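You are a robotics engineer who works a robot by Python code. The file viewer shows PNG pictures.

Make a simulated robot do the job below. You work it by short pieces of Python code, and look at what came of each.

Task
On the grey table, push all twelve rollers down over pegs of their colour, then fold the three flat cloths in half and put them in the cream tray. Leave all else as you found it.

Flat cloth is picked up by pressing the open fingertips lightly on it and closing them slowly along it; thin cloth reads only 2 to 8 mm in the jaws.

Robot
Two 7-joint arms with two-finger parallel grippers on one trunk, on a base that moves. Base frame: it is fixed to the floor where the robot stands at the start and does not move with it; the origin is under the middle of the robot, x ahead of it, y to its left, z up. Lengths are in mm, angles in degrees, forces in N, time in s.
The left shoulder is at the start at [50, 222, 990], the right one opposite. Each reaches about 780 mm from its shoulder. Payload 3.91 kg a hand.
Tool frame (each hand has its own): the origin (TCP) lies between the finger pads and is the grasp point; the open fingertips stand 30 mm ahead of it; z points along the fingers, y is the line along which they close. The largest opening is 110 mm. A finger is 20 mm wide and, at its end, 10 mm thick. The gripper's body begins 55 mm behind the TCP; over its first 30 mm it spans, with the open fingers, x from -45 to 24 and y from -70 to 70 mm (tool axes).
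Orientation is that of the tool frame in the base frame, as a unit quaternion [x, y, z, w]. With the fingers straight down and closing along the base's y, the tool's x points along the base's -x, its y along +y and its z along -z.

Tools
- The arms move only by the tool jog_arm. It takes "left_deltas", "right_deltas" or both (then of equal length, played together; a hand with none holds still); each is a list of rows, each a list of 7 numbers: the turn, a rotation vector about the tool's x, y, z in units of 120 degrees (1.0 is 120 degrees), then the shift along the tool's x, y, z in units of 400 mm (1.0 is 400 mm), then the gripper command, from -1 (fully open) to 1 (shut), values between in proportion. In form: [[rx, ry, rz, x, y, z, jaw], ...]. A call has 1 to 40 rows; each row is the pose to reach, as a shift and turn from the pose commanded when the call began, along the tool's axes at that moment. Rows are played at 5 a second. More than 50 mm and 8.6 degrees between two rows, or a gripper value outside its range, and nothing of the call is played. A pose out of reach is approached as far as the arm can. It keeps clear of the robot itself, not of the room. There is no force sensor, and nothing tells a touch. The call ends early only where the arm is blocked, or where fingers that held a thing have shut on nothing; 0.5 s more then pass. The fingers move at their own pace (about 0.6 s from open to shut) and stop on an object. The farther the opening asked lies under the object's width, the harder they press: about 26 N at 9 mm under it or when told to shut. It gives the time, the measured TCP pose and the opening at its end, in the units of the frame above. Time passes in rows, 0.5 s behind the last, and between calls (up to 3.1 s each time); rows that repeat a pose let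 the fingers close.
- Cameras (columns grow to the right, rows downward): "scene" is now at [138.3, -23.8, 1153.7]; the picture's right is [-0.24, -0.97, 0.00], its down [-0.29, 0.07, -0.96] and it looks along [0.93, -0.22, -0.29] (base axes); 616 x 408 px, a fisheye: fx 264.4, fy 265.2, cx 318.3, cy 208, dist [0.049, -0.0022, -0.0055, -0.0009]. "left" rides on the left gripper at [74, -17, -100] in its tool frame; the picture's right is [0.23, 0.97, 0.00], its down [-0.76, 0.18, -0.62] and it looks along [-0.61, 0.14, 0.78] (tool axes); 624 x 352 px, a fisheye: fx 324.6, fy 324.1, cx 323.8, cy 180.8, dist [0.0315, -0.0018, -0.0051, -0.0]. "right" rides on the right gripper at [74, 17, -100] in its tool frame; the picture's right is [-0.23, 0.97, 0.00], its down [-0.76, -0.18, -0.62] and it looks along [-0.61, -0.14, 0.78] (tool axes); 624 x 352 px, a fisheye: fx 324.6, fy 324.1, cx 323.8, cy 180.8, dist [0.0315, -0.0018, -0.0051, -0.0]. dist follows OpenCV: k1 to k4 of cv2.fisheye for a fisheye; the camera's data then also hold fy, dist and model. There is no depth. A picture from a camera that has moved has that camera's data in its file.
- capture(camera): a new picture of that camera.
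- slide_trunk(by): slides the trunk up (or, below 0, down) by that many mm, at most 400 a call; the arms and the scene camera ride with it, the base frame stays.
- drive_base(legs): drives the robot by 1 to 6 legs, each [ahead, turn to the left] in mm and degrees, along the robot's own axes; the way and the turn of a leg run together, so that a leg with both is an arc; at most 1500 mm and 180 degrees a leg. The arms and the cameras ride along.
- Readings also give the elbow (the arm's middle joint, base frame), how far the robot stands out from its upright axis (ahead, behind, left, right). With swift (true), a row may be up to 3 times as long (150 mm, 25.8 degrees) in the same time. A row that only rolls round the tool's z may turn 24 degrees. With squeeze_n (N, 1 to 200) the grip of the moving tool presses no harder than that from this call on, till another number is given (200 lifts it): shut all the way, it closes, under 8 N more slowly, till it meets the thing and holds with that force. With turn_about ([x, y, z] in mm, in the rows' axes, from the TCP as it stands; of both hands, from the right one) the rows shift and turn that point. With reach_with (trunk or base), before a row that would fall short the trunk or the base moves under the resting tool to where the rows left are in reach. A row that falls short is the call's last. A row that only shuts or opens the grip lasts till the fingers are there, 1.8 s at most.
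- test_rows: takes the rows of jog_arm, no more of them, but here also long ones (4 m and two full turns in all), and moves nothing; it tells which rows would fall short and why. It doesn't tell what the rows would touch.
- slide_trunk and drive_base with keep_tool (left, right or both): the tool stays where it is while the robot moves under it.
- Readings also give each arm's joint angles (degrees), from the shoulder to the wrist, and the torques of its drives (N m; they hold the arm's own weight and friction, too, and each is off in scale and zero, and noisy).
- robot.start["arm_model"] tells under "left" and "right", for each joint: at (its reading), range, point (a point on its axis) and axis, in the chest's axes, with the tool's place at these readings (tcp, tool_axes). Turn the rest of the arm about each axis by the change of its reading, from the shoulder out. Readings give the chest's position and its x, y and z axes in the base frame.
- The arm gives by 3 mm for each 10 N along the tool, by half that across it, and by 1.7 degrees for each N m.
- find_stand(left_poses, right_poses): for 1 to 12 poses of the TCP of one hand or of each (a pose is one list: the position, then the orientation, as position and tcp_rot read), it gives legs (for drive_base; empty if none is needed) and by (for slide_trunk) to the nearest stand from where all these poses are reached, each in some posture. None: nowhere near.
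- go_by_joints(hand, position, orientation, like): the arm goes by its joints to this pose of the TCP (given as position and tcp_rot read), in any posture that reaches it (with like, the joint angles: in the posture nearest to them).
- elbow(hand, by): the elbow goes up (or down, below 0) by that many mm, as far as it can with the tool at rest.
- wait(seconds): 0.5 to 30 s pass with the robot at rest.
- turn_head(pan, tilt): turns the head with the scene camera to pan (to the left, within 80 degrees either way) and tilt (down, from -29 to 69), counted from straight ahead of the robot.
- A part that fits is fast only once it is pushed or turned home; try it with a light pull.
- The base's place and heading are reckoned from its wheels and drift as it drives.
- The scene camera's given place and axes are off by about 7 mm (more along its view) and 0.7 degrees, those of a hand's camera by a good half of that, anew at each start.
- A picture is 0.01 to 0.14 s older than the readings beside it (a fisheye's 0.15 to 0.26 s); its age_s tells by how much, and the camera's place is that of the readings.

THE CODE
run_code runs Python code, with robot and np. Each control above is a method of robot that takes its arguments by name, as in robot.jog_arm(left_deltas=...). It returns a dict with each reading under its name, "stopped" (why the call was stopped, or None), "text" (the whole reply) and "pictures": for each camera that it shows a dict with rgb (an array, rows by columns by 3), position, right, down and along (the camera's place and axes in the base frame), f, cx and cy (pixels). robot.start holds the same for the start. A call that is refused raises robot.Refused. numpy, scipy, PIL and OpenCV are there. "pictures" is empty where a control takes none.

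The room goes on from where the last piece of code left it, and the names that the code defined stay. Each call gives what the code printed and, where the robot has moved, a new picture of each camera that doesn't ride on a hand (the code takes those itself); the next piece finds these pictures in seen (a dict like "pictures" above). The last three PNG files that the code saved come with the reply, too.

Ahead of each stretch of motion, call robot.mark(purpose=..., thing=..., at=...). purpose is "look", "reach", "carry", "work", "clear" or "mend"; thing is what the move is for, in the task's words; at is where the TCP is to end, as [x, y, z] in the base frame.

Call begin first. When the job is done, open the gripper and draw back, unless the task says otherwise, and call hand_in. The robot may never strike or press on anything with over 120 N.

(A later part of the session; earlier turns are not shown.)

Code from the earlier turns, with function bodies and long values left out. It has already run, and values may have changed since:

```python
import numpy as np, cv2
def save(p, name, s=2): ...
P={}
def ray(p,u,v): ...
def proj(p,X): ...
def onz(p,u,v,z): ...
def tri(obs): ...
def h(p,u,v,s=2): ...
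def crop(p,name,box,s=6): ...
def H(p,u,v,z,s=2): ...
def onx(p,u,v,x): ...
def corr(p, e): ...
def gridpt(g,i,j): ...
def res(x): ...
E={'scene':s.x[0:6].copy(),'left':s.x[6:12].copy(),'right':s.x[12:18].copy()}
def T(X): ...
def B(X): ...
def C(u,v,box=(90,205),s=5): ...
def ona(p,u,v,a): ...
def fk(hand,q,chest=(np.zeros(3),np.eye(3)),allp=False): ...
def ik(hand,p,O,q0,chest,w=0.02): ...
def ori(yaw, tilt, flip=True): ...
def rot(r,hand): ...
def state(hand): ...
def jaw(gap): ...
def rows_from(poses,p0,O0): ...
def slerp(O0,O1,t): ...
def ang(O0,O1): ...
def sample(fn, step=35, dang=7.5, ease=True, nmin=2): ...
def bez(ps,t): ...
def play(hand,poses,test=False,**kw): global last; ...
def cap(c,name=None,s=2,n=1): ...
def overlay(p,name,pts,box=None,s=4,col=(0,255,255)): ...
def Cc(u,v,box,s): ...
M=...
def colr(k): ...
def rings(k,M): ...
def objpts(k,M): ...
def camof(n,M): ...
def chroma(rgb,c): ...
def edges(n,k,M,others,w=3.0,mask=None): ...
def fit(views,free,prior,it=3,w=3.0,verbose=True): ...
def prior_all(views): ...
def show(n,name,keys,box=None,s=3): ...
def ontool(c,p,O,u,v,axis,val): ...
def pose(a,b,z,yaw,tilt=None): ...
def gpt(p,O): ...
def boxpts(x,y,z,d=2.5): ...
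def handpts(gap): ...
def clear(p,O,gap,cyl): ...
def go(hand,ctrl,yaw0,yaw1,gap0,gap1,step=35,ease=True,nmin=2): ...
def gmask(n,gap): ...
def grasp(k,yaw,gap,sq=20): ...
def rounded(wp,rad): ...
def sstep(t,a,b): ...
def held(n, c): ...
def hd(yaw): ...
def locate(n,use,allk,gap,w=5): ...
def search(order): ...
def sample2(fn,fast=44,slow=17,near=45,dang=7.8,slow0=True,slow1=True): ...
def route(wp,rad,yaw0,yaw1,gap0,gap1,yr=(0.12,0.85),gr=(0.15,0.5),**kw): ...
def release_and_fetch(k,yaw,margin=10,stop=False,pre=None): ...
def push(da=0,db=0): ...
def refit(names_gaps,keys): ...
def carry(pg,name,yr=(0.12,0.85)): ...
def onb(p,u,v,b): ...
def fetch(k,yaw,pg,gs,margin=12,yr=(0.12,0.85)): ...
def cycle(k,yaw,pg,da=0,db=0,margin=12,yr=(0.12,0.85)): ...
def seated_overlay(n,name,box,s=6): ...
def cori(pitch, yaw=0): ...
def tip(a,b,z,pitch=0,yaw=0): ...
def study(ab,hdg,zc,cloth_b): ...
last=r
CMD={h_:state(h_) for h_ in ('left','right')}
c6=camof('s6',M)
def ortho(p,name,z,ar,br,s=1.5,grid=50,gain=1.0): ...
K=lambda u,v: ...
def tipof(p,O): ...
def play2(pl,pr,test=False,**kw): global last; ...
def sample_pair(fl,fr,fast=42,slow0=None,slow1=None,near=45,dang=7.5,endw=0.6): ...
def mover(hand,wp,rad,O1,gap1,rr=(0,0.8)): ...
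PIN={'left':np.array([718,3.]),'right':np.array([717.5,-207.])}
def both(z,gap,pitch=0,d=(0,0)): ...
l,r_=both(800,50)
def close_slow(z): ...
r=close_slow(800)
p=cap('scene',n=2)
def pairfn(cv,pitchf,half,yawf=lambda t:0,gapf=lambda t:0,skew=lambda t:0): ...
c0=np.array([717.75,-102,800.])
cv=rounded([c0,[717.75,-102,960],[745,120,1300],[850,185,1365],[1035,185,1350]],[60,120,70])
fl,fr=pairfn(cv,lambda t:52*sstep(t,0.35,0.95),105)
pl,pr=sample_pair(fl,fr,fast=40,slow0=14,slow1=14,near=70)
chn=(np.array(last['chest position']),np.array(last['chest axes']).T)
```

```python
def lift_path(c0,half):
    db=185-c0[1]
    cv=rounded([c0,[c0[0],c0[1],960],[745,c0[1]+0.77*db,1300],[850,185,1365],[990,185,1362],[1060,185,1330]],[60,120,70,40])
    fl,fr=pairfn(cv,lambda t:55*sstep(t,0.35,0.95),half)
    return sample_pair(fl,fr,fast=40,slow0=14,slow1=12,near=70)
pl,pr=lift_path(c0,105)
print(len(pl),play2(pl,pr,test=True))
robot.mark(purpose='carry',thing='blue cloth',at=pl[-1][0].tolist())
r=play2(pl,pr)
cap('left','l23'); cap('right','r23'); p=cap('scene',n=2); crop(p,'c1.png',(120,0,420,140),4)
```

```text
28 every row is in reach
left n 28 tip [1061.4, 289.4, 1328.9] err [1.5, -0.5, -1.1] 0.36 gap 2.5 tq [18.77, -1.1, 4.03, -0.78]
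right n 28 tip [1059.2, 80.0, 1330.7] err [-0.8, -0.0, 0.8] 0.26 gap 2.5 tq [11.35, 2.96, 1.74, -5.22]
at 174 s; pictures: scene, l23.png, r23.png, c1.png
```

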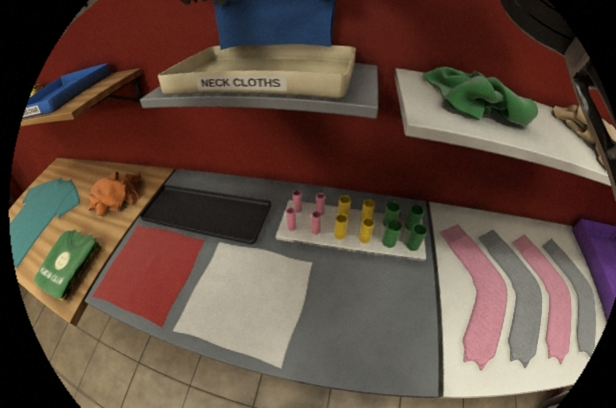

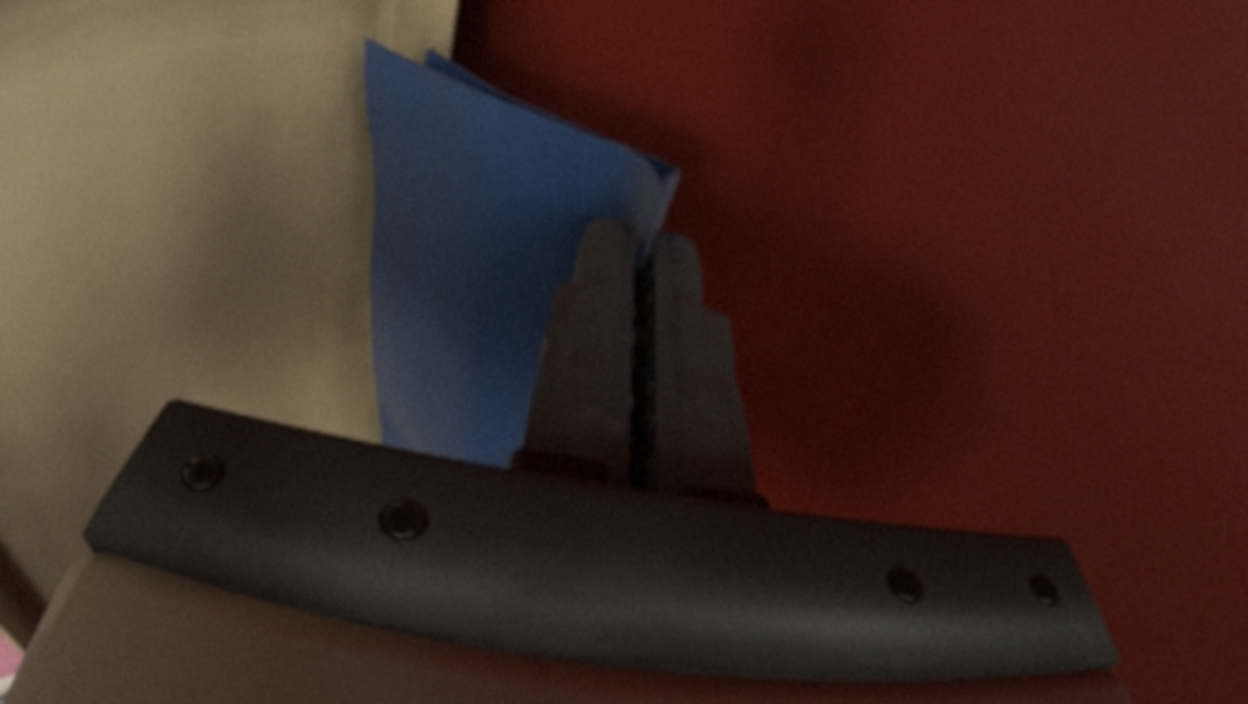

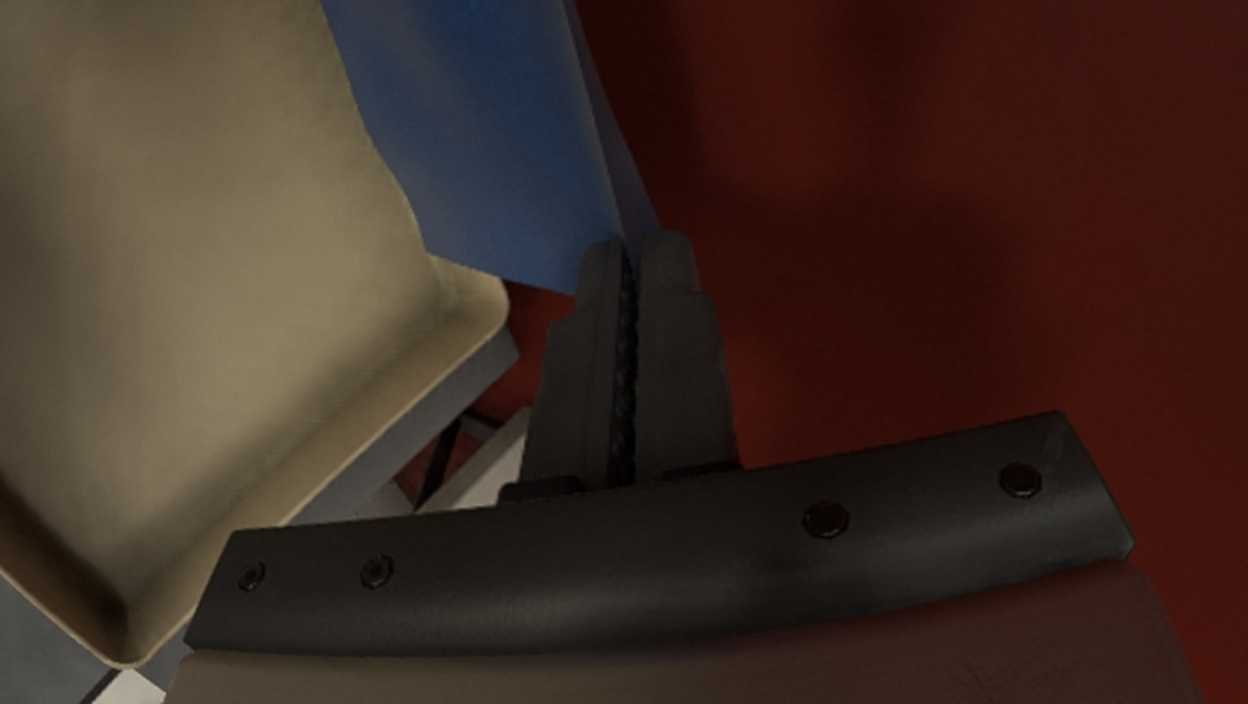

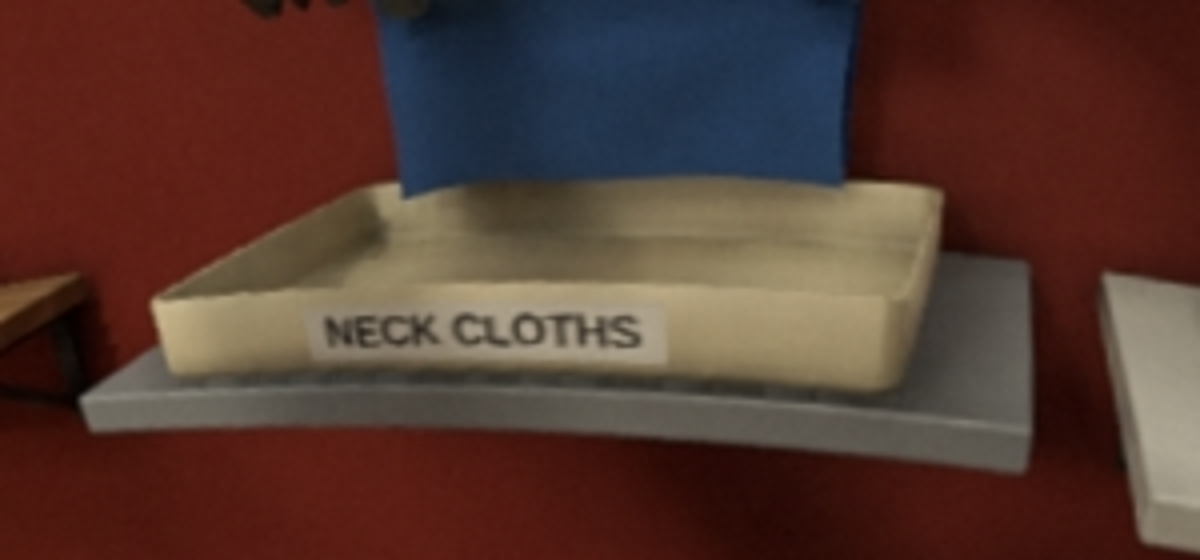

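```python
cl=camof('l23',M); cr=camof('r23',M); P['s7']=p; c7=camof('s7',M)
for b in (311,316): print([onb(cl,*h(cl,*uv)[1:],b) for uv in [(367,40),(430,50),(680,172)]])
print(T(tri([h(cl,367,40),(c7,*Cc(404,196,(120,0),4))])[0]),T(tri([h(cr,425,250),(c7,*Cc(843,184,(120,0),4))])[0]))
print('tray from right cam',[T(H(cr,u,v,1222)) for u,v in [(122,668),(508,300),(0,575)]])
print(T(tri([h(cr,122,667),(c7,*Cc(897,297,(120,0),4))])[0]),T(tri([h(cr,509,302),(c7,*Cc(940,188,(120,0),4))])[0]))
ortho(c7,'c2.png',801.5,(530,1060),(-280,660));
```

```text
[array([1073.1,  311. , 1202.1]), array([1084. ,  311. , 1223.1]), array([1073.8,  311. , 1327.8])]
[array([1061.3,  316. , 1220. ]), array([1071.2,  316. , 1239. ]), array([1061.9,  316. , 1333.9])]
[1064.6  313.3 1218.6] [1063.4   66.6 1224.7]
tray from right cam [array([ 886.9,   26.2, 1222. ]), array([1088.6,   28.4, 1222. ]), array([ 884.5,   79.2, 1222. ])]
[ 886.9   22.5 1220.8] [1092.8   20.6 1219.3]
at 174 s; pictures: c2.png
```

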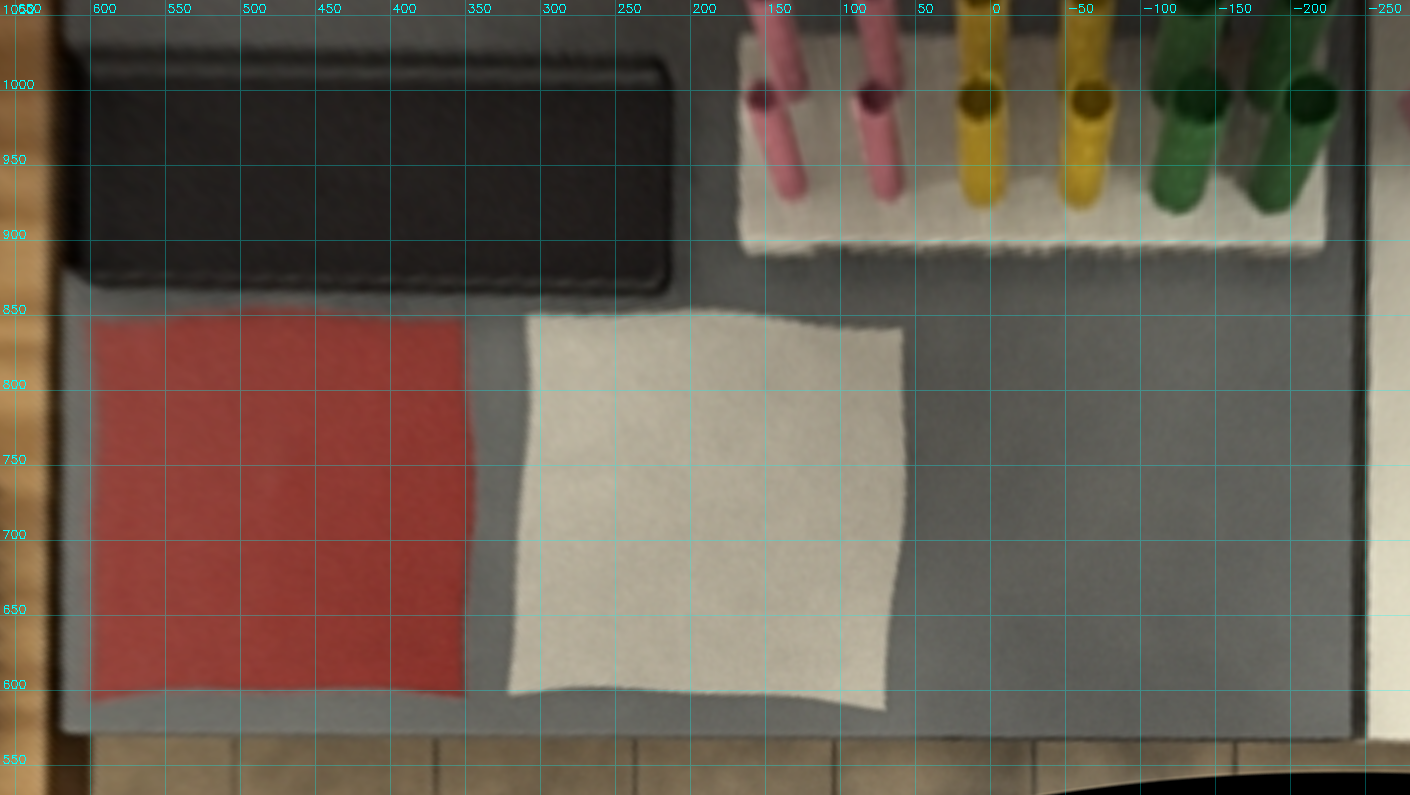

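```python
def lay_path(half,dz=0,da=0,bc=185):
    s0=(tipof(*CMD['left'])+tipof(*CMD['right']))/2
    wp=[s0,[1066,bc,1303+dz],[1040+da,bc,1288+dz],[1002+da,bc,1256+dz],[968+da,bc,1222+dz],[950+da,bc,1200+dz]]
    fl,fr=pairfn(rounded(wp,[12,15,20,15]),lambda t:55-17*sstep(t,0.25,0.95),half)
    return sample_pair(fl,fr,fast=15,slow1=9,near=20)
pl,pr=lay_path(105)
print(len(pl),play2(pl,pr,test=True))
robot.mark(purpose='carry',thing='blue cloth',at=pl[-1][0].tolist())
r=play2(pl,pr)
cap('left','l24'); cap('right','r24'); p=cap('scene',n=2); crop(p,'c1.png',(120,0,420,140),4)
```

```text
13 every row is in reach
left n 13 tip [951.3, 289.3, 1199.5] err [1.3, -0.5, -0.4] 0.26 gap 2.5 tq [15.37, -2.44, 5.73, -1.43]
right n 13 tip [949.6, 80.2, 1200.2] err [-0.5, 0.1, 0.2] 0.16 gap 2.5 tq [11.65, 3.17, 3.79, -4.66]
at 177 s; pictures: scene, l24.png, r24.png, c1.png
```

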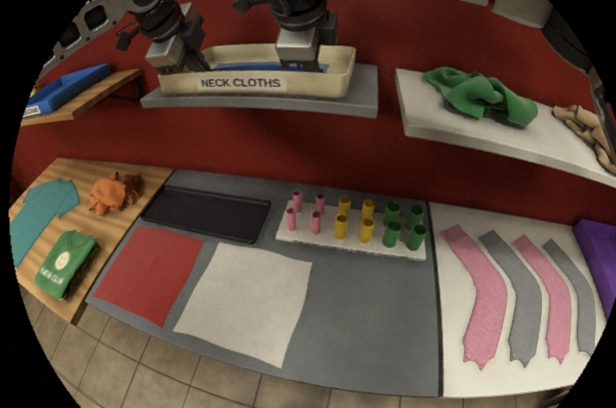

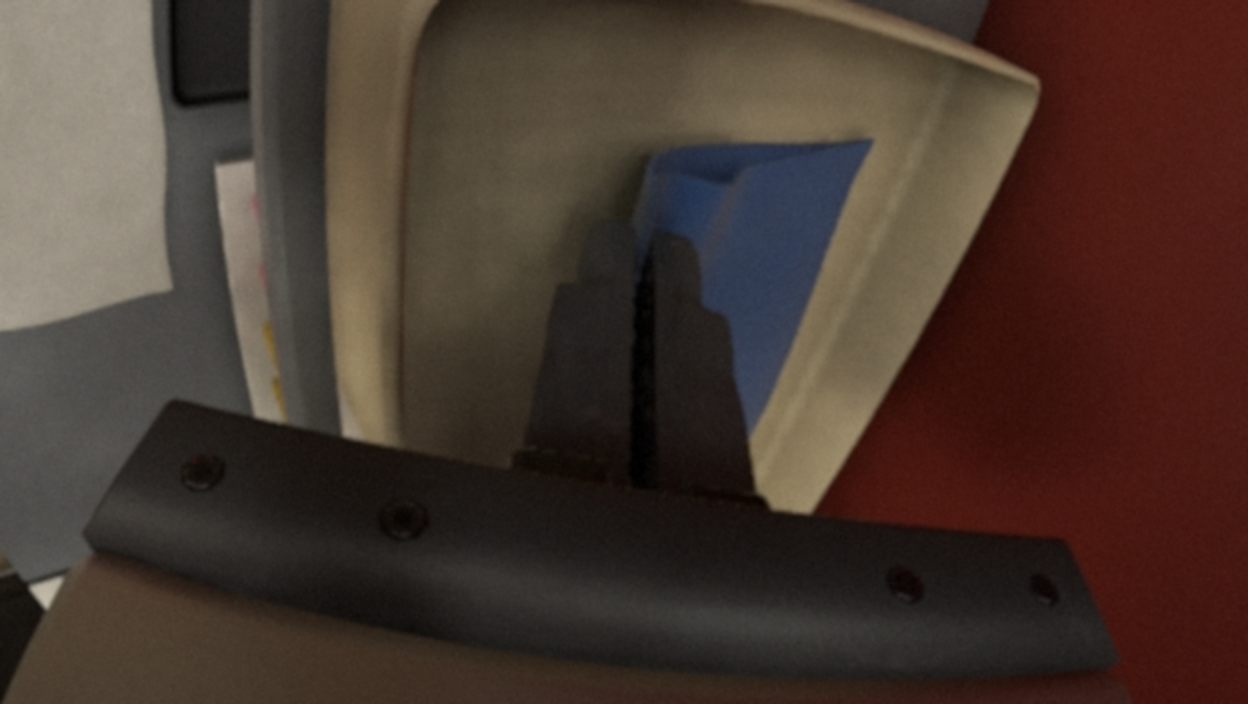

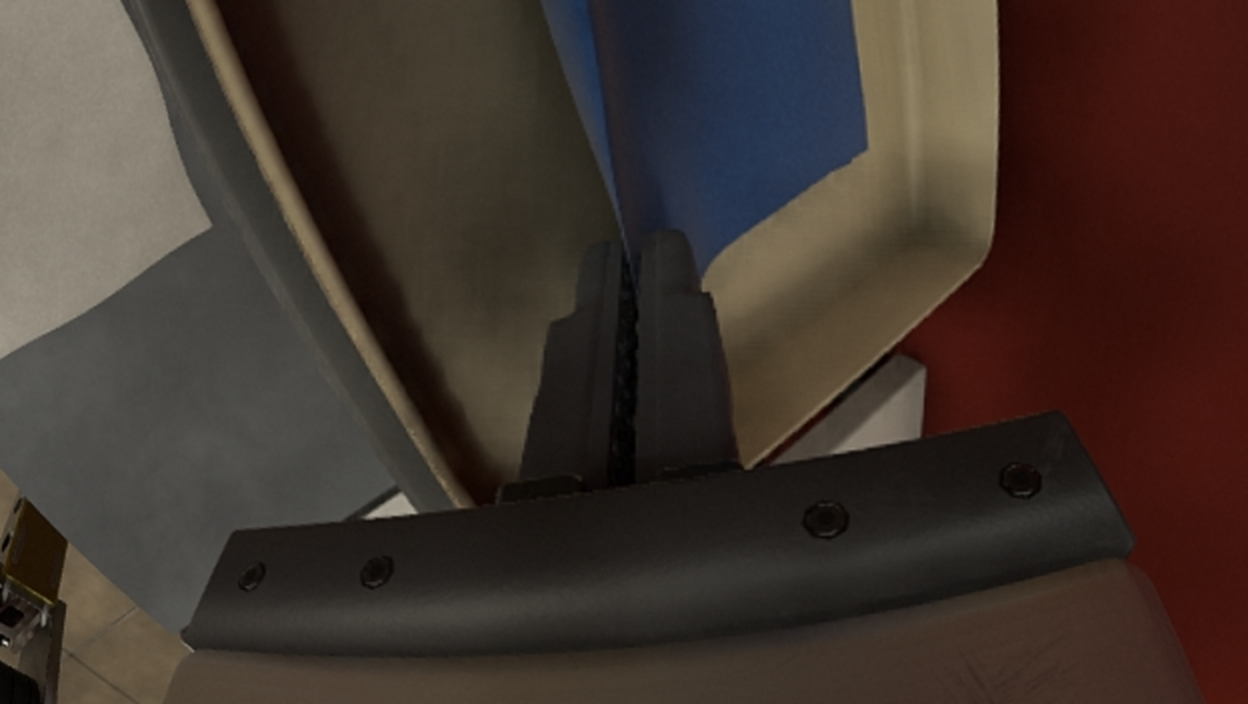

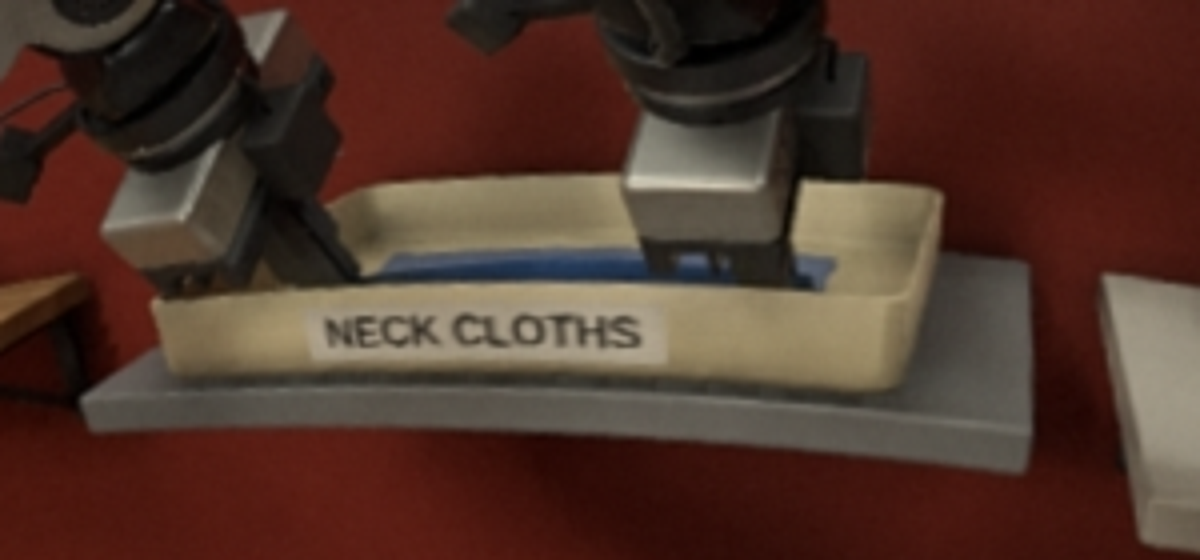

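```python
def release_tray(half,gap=18):
    s0=(tipof(*CMD['left'])+tipof(*CMD['right']))/2
    fl,fr=pairfn(lambda t:s0,lambda t:38,half,gapf=lambda t:gap)
    pl,pr=[fl(0)],[fr(0)]
    fl,fr=pairfn(rounded([s0,s0+[-17,0,19],s0+[-50,0,70],[880,s0[1],1310]],[10,20]),lambda t:38,half,gapf=lambda t:gap+(50-gap)*sstep(t,0.4,0.9))
    a,b=sample_pair(fl,fr,fast=30,slow0=9,near=30)
    return pl+a,pr+b
pl,pr=release_tray(105)
robot.mark(purpose='clear',thing='blue cloth',at=pl[-1][0].tolist())
r=play2(pl,pr)
cap('left','l25',n=2); cap('right','r25',n=2); p=cap('scene',n=2); crop(p,'c1.png',(120,0,420,140),4)
```

```text
left n 8 tip [881.2, 288.9, 1309.9] err [1.3, -1.1, -0.0] 0.17 gap 49.8 tq [12.9, -5.52, 5.45, -2.72]
right n 8 tip [878.9, 79.9, 1310.6] err [-1.1, -0.1, 0.6] 0.16 gap 49.6 tq [8.9, 3.19, 2.91, -6.08]
at 179 s; pictures: scene, l25.png, r25.png, c1.png
```

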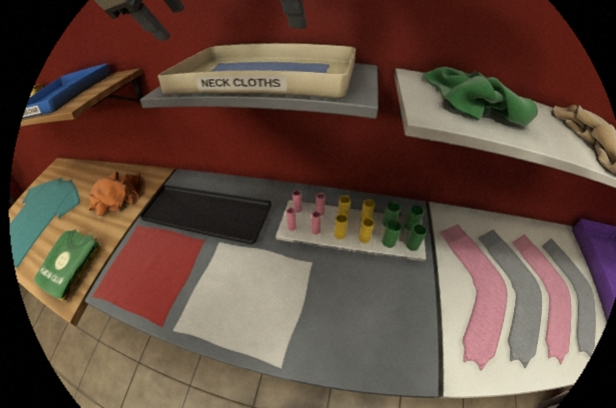

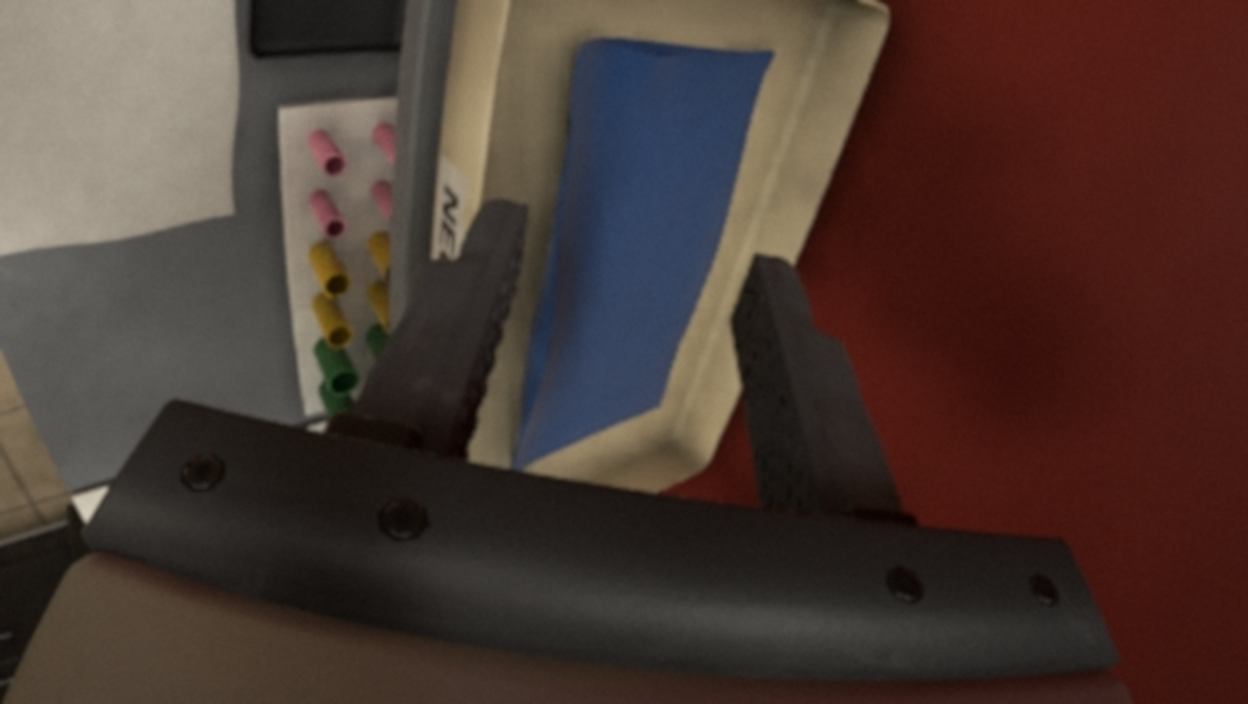

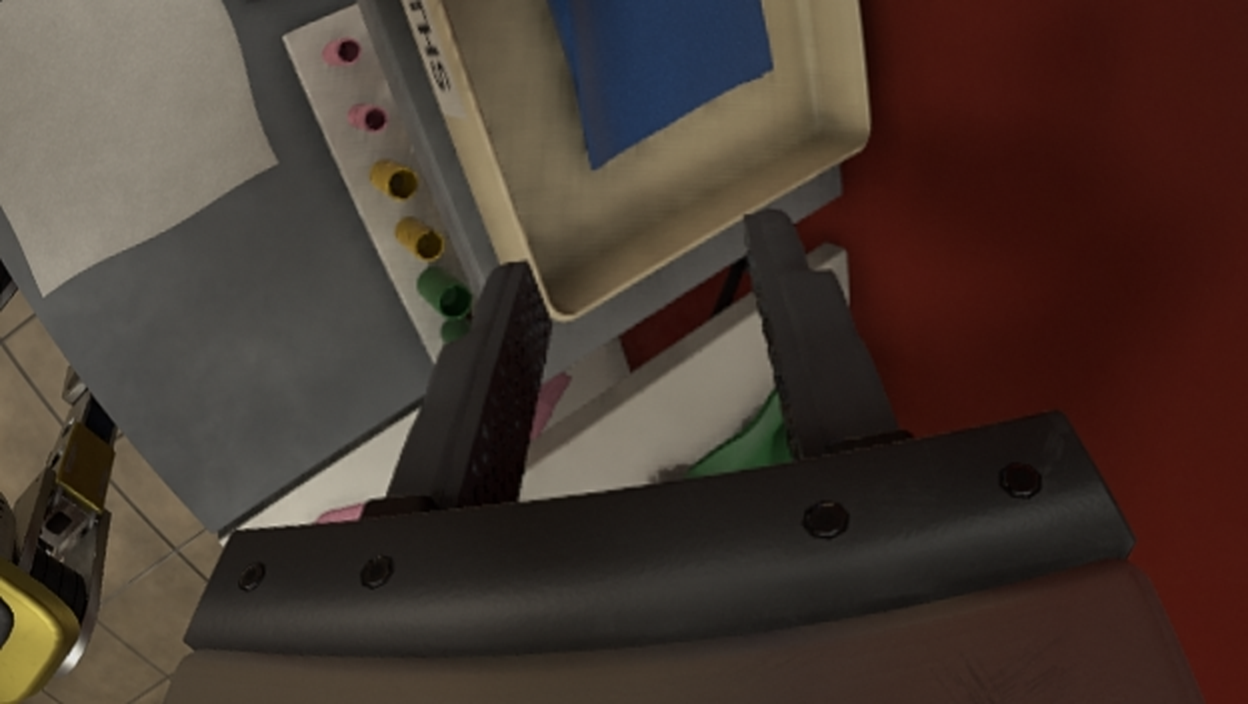

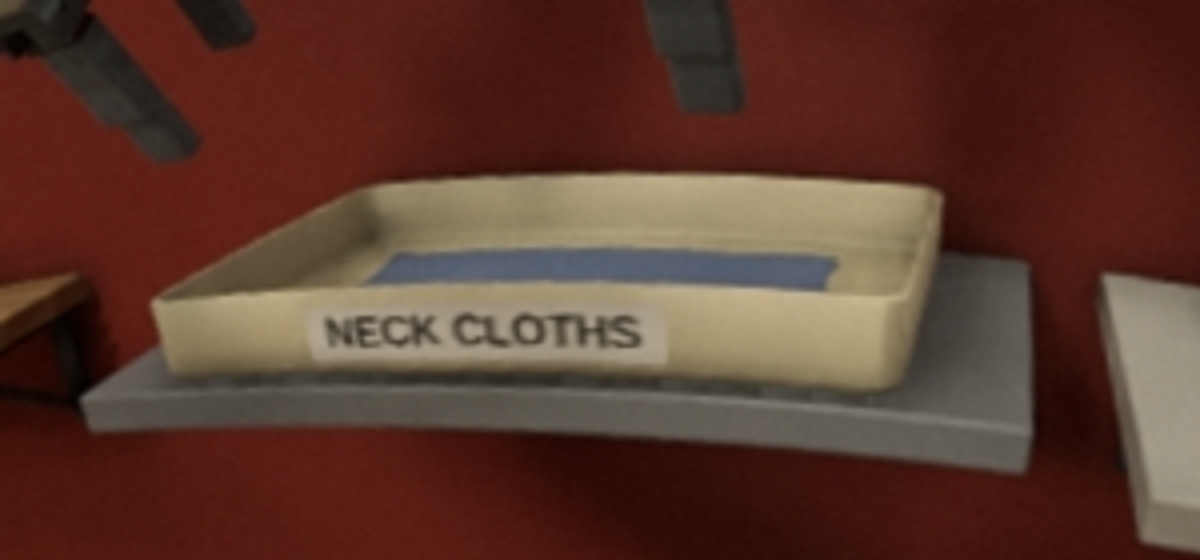

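```python
ortho(camof('l25',M),'c1.png',1189,(880,1110),(10,370),s=3.5,gain=0.7);
ortho(camof('r25',M),'c2.png',1189,(880,1110),(10,220),s=3.5,gain=0.7);
P['s8']=p
def cloth_outline(n,test,ar,br,z=801.5):
    im=ortho(camof(n,M),None,z,ar,br,s=1,grid=0).astype(float); m=test(im).astype(np.uint8)
    k,lab,st,_=cv2.connectedComponentsWithStats(m); m=lab==lab[m.shape[0]//2,m.shape[1]//2]
    aa=ar[1]-np.arange(m.shape[0]); bb=br[1]-np.arange(m.shape[1])
    print('b: near,far,mid',[(int(bb[j]),int(aa[m[:,j]].min()),int(aa[m[:,j]].max()),float((aa[m[:,j]].min()+aa[m[:,j]].max())/2)) for j in range(0,len(bb),20) if m[:,j].sum()>200])
    print('a: right,left',[(int(aa[i]),int(bb[m[i]].min()),int(bb[m[i]].max())) for i in range(0,len(aa),20) if m[i].sum()>200])
cloth_outline('s8',lambda im:im.mean(2)>120,(575,865),(40,340))
cloth_outline('s8',lambda im:im[...,0]-im[...,1]>35,(575,865),(320,614))
```

```text
b: near,far,mid [(300, 600, 850, 725.0), (280, 603, 850, 726.5), (260, 603, 850, 726.5), (240, 602, 850, 726.0), (220, 600, 851, 725.5), (200, 599, 853, 726.0), (180, 598, 852, 725.0), (160, 598, 851, 724.5), (140, 597, 847, 722.0), (120, 595, 843, 719.0), (100, 592, 840, 716.0), (80, 588, 840, 714.0)]
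a: right,left [(825, 60, 308), (805, 60, 307), (785, 59, 308), (765, 58, 309), (745, 57, 312), (725, 58, 314), (705, 59, 315), (685, 62, 316), (665, 65, 317), (645, 67, 317), (625, 69, 318), (605, 70, 321)]
b: near,far,mid [(594, 593, 847, 720.0), (574, 597, 847, 722.0), (554, 600, 848, 724.0), (534, 601, 851, 726.0), (514, 601, 852, 726.5), (494, 600, 854, 727.0), (474, 600, 854, 727.0), (454, 600, 853, 726.5), (434, 601, 852, 726.5), (414, 601, 849, 725.0), (394, 600, 847, 723.5), (374, 598, 848, 723.0), (354, 596, 846, 721.0)]
a: right,left [(845, 352, 600), (825, 351, 600), (805, 349, 598), (785, 347, 596), (765, 345, 597), (745, 344, 599), (725, 344, 599), (705, 345, 600), (685, 348, 600), (665, 350, 600), (645, 351, 600), (625, 351, 600), (605, 351, 601)]
at 179 s; pictures: c1.png, c2.png
```

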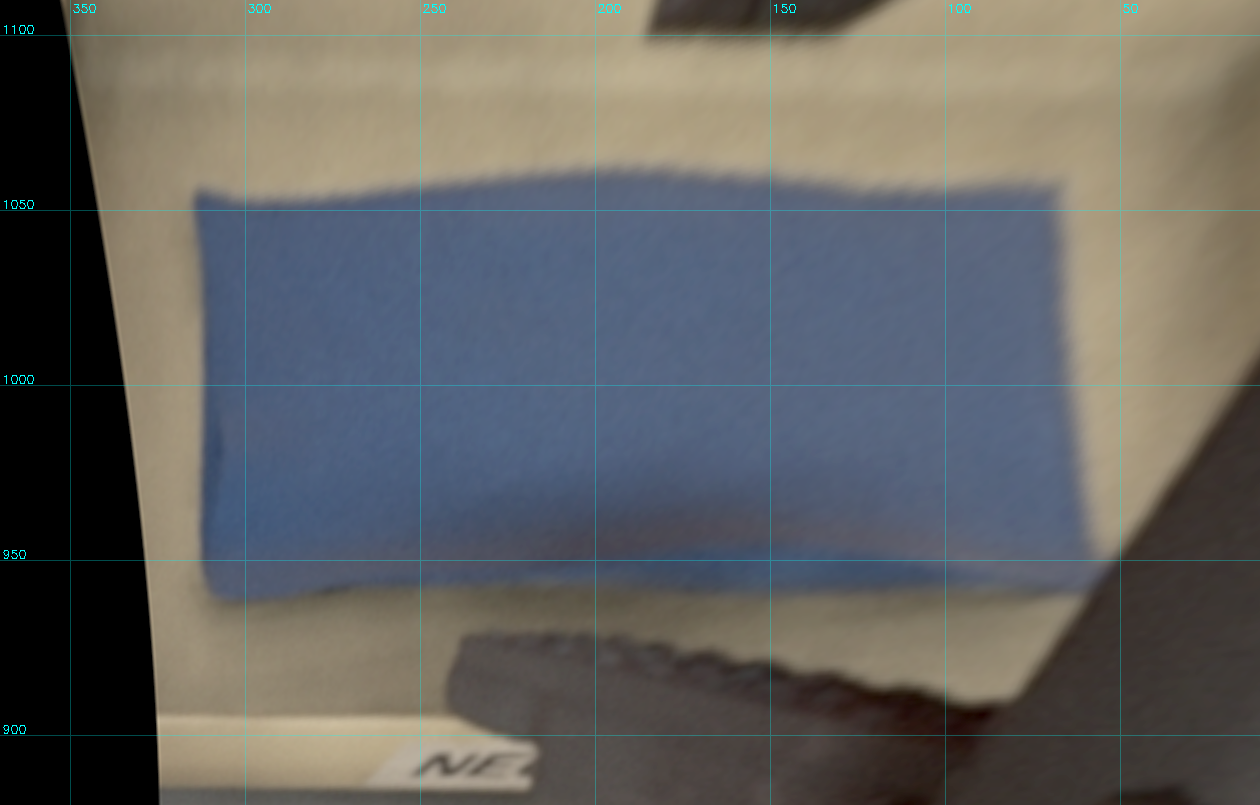

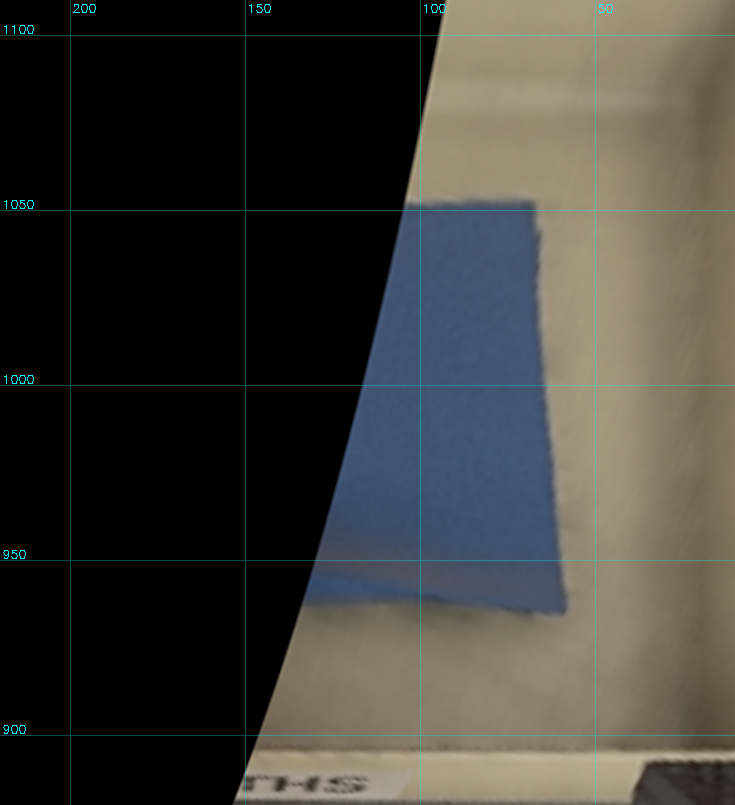

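```python
def reach_cloth(pin,yaw,z=800.2):
    fs=[mover(h_,[[min(pin[h_][0]+20,745),tipof(*CMD[h_])[1],1290],[*pin[h_],900],[*pin[h_],z]],[90,60],cori(0,yaw),50,rr=(0.05,0.7)) for h_ in ('left','right')]
    return sample_pair(*fs,fast=44,slow1=7)
PIN={'left':np.array([724.5,294.]),'right':np.array([714.5,79.])}; YW=-2.7
pl,pr=reach_cloth(PIN,YW)
t=play2(pl,pr,test=True); print(len(pl),t)
if t.startswith('every'):
    robot.mark(purpose='reach',thing='white cloth',at=pl[-1][0].tolist())
    r=play2(pl,pr)
    cap('left','l26'); cap('right','r26');
```

```text
18 every row is in reach
left n 18 tip [725.0, 293.7, 802.1] err [0.5, -0.4, 1.9] 0.17 gap 49.8 tq [10.68, -1.21, 4.29, 0.34]
right n 18 tip [714.2, 79.0, 801.9] err [-0.3, -0.1, 1.7] 0.23 gap 49.6 tq [8.49, -0.32, 3.44, -0.62]
at 183 s; pictures: scene, l26.png, r26.png
```

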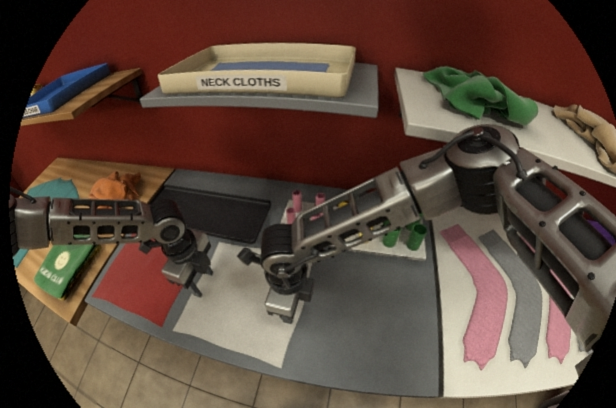

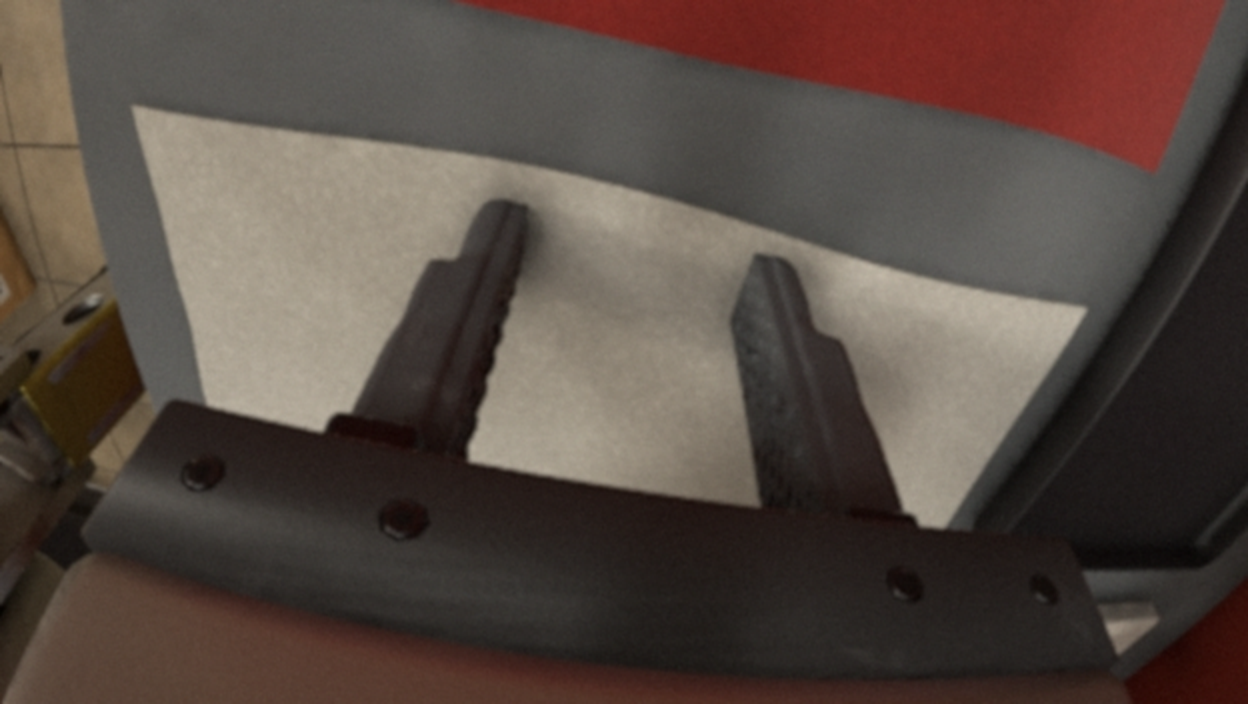

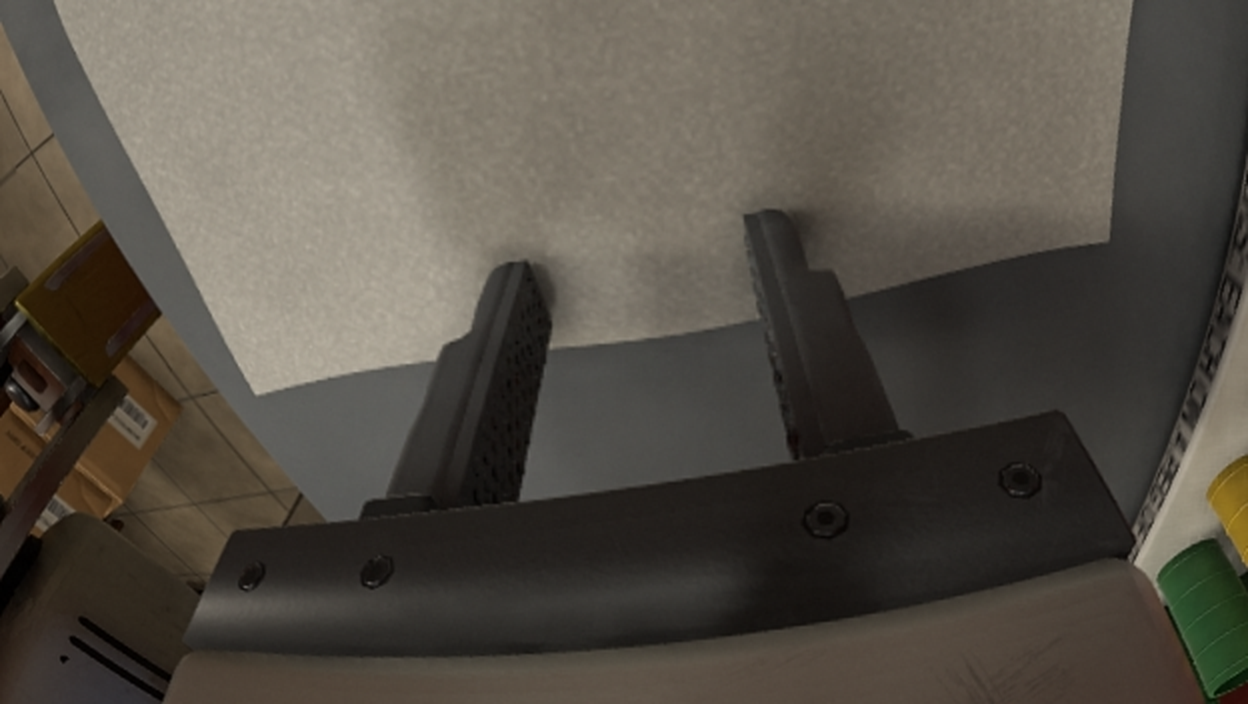

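```python
def close_slow():
    return play2(*[[(*CMD[h_],g) for g in (44,38,32,26,20,14,0,0)] for h_ in ('left','right')])
robot.mark(purpose='work',thing='white cloth',at=CMD['left'][0].tolist())
r=close_slow()
cap('left','l27'); cap('right','r27'); p=cap('scene',n=2); crop(p,'c1.png',(140,210,360,400),5)
```

```text
left n 8 tip [725.8, 293.1, 802.0] err [1.2, -1.0, 1.8] 0.26 gap 2.5 tq [10.99, -1.11, 3.88, 0.18]
right n 8 tip [714.1, 79.3, 801.7] err [-0.4, 0.4, 1.5] 0.17 gap 2.5 tq [8.83, 0.28, 2.96, -0.82]
at 186 s; pictures: scene, l27.png, r27.png, c1.png
```

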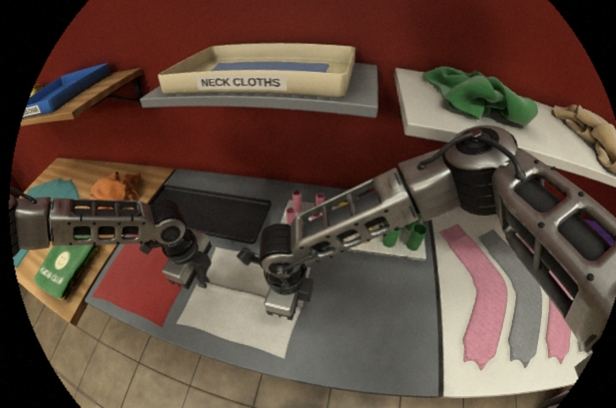

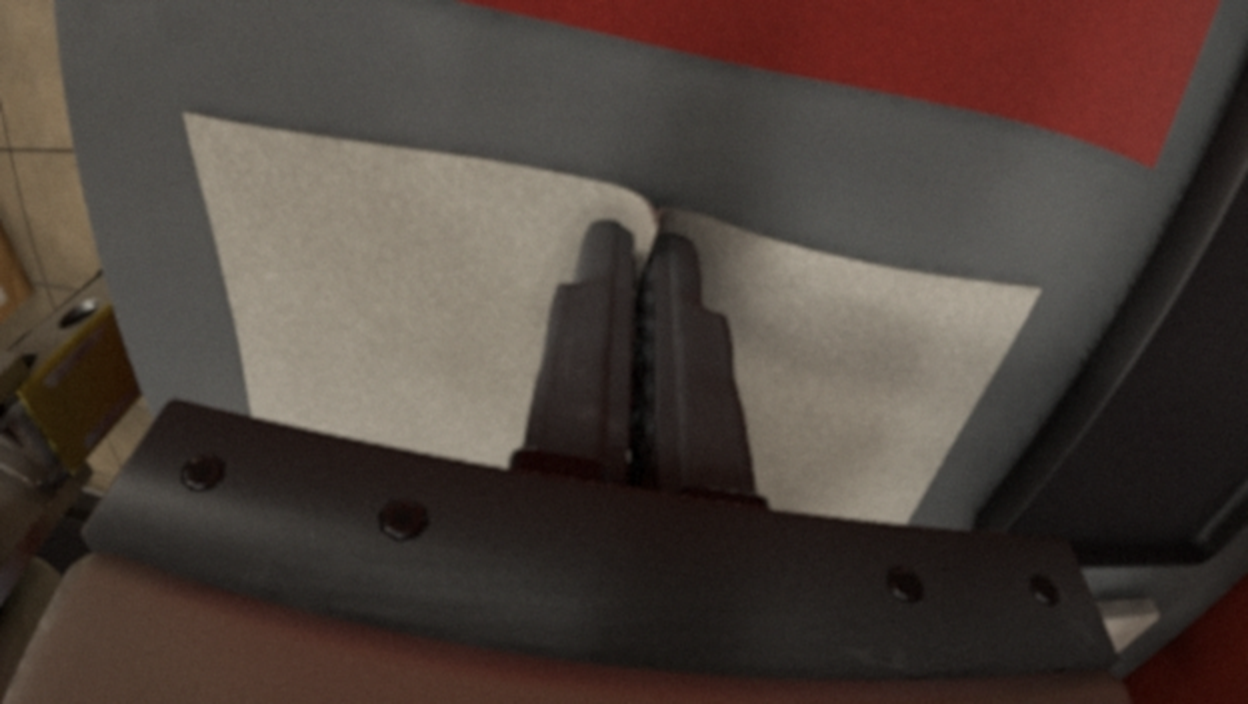

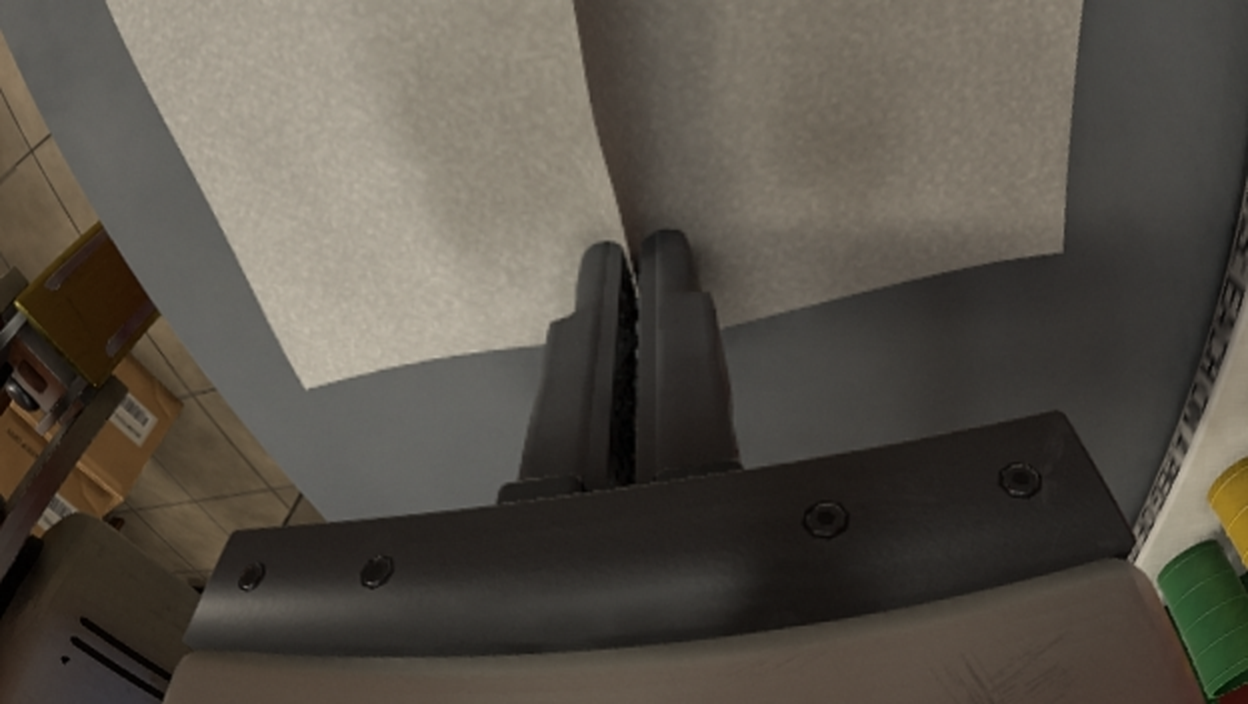

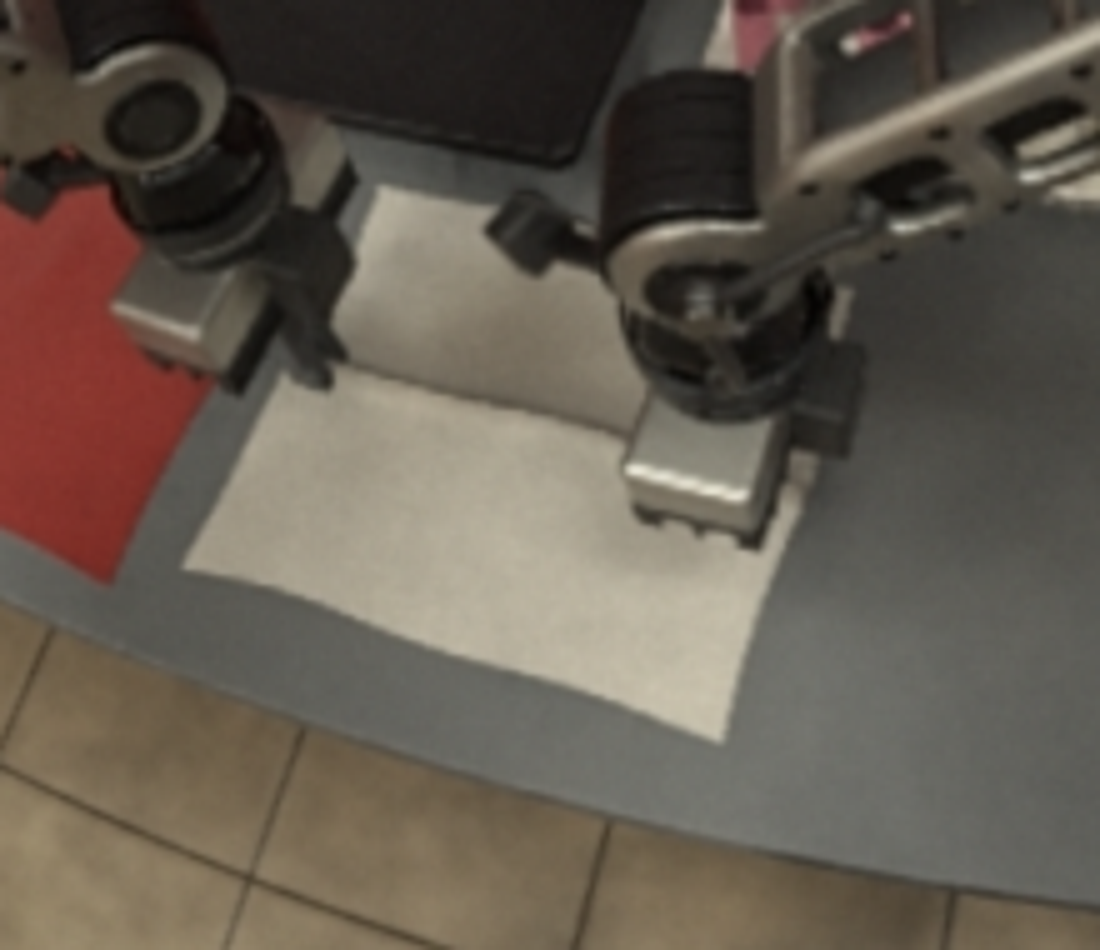

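```python
def lift_path(pin,yaw,bc=187,dz=4):
    c0=np.r_[(pin['left']+pin['right'])/2,800.2]; half=np.linalg.norm(pin['left']-pin['right'])/2
    sk=-np.arctan2(*(pin['left']-pin['right'])); db=bc-c0[1]
    cv=rounded([c0,[c0[0],c0[1],960],[745,c0[1]+0.77*db,1300],[850,bc,1365],[990,bc,1362],[1060,bc,1326+dz]],[60,120,70,40])
    fl,fr=pairfn(cv,lambda t:55*sstep(t,0.35,0.95),half,yawf=lambda t:yaw*(1-sstep(t,.2,.6)),skew=lambda t:sk*(1-sstep(t,.2,.6)))
    return sample_pair(fl,fr,fast=40,slow0=14,slow1=12,near=70),half
(pl,pr),HALF=lift_path(PIN,YW)
t=play2(pl,pr,test=True); print(len(pl),t,HALF,tipof(*pl[0][:2]),tipof(*pr[0][:2]))
if t.startswith('every'):
    robot.mark(purpose='carry',thing='white cloth',at=pl[-1][0].tolist())
    r=play2(pl,pr)
    cap('left','l28'); cap('right','r28'); p=cap('scene',n=2); crop(p,'c1.png',(120,0,420,140),4)
```

```text
26 every row is in reach 107.61621625015442 [724.5 294.  814.1] [714.5  79.  814.1]
left n 26 tip [1061.2, 294.3, 1329.1] err [1.3, -0.4, -0.8] 0.31 gap 2.5 tq [19.24, -0.86, 3.83, -1.21]
right n 26 tip [1059.3, 79.5, 1330.9] err [-0.7, 0.0, 0.9] 0.18 gap 2.5 tq [11.94, 3.21, 2.34, -4.85]
at 193 s; pictures: scene, l28.png, r28.png, c1.png
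```

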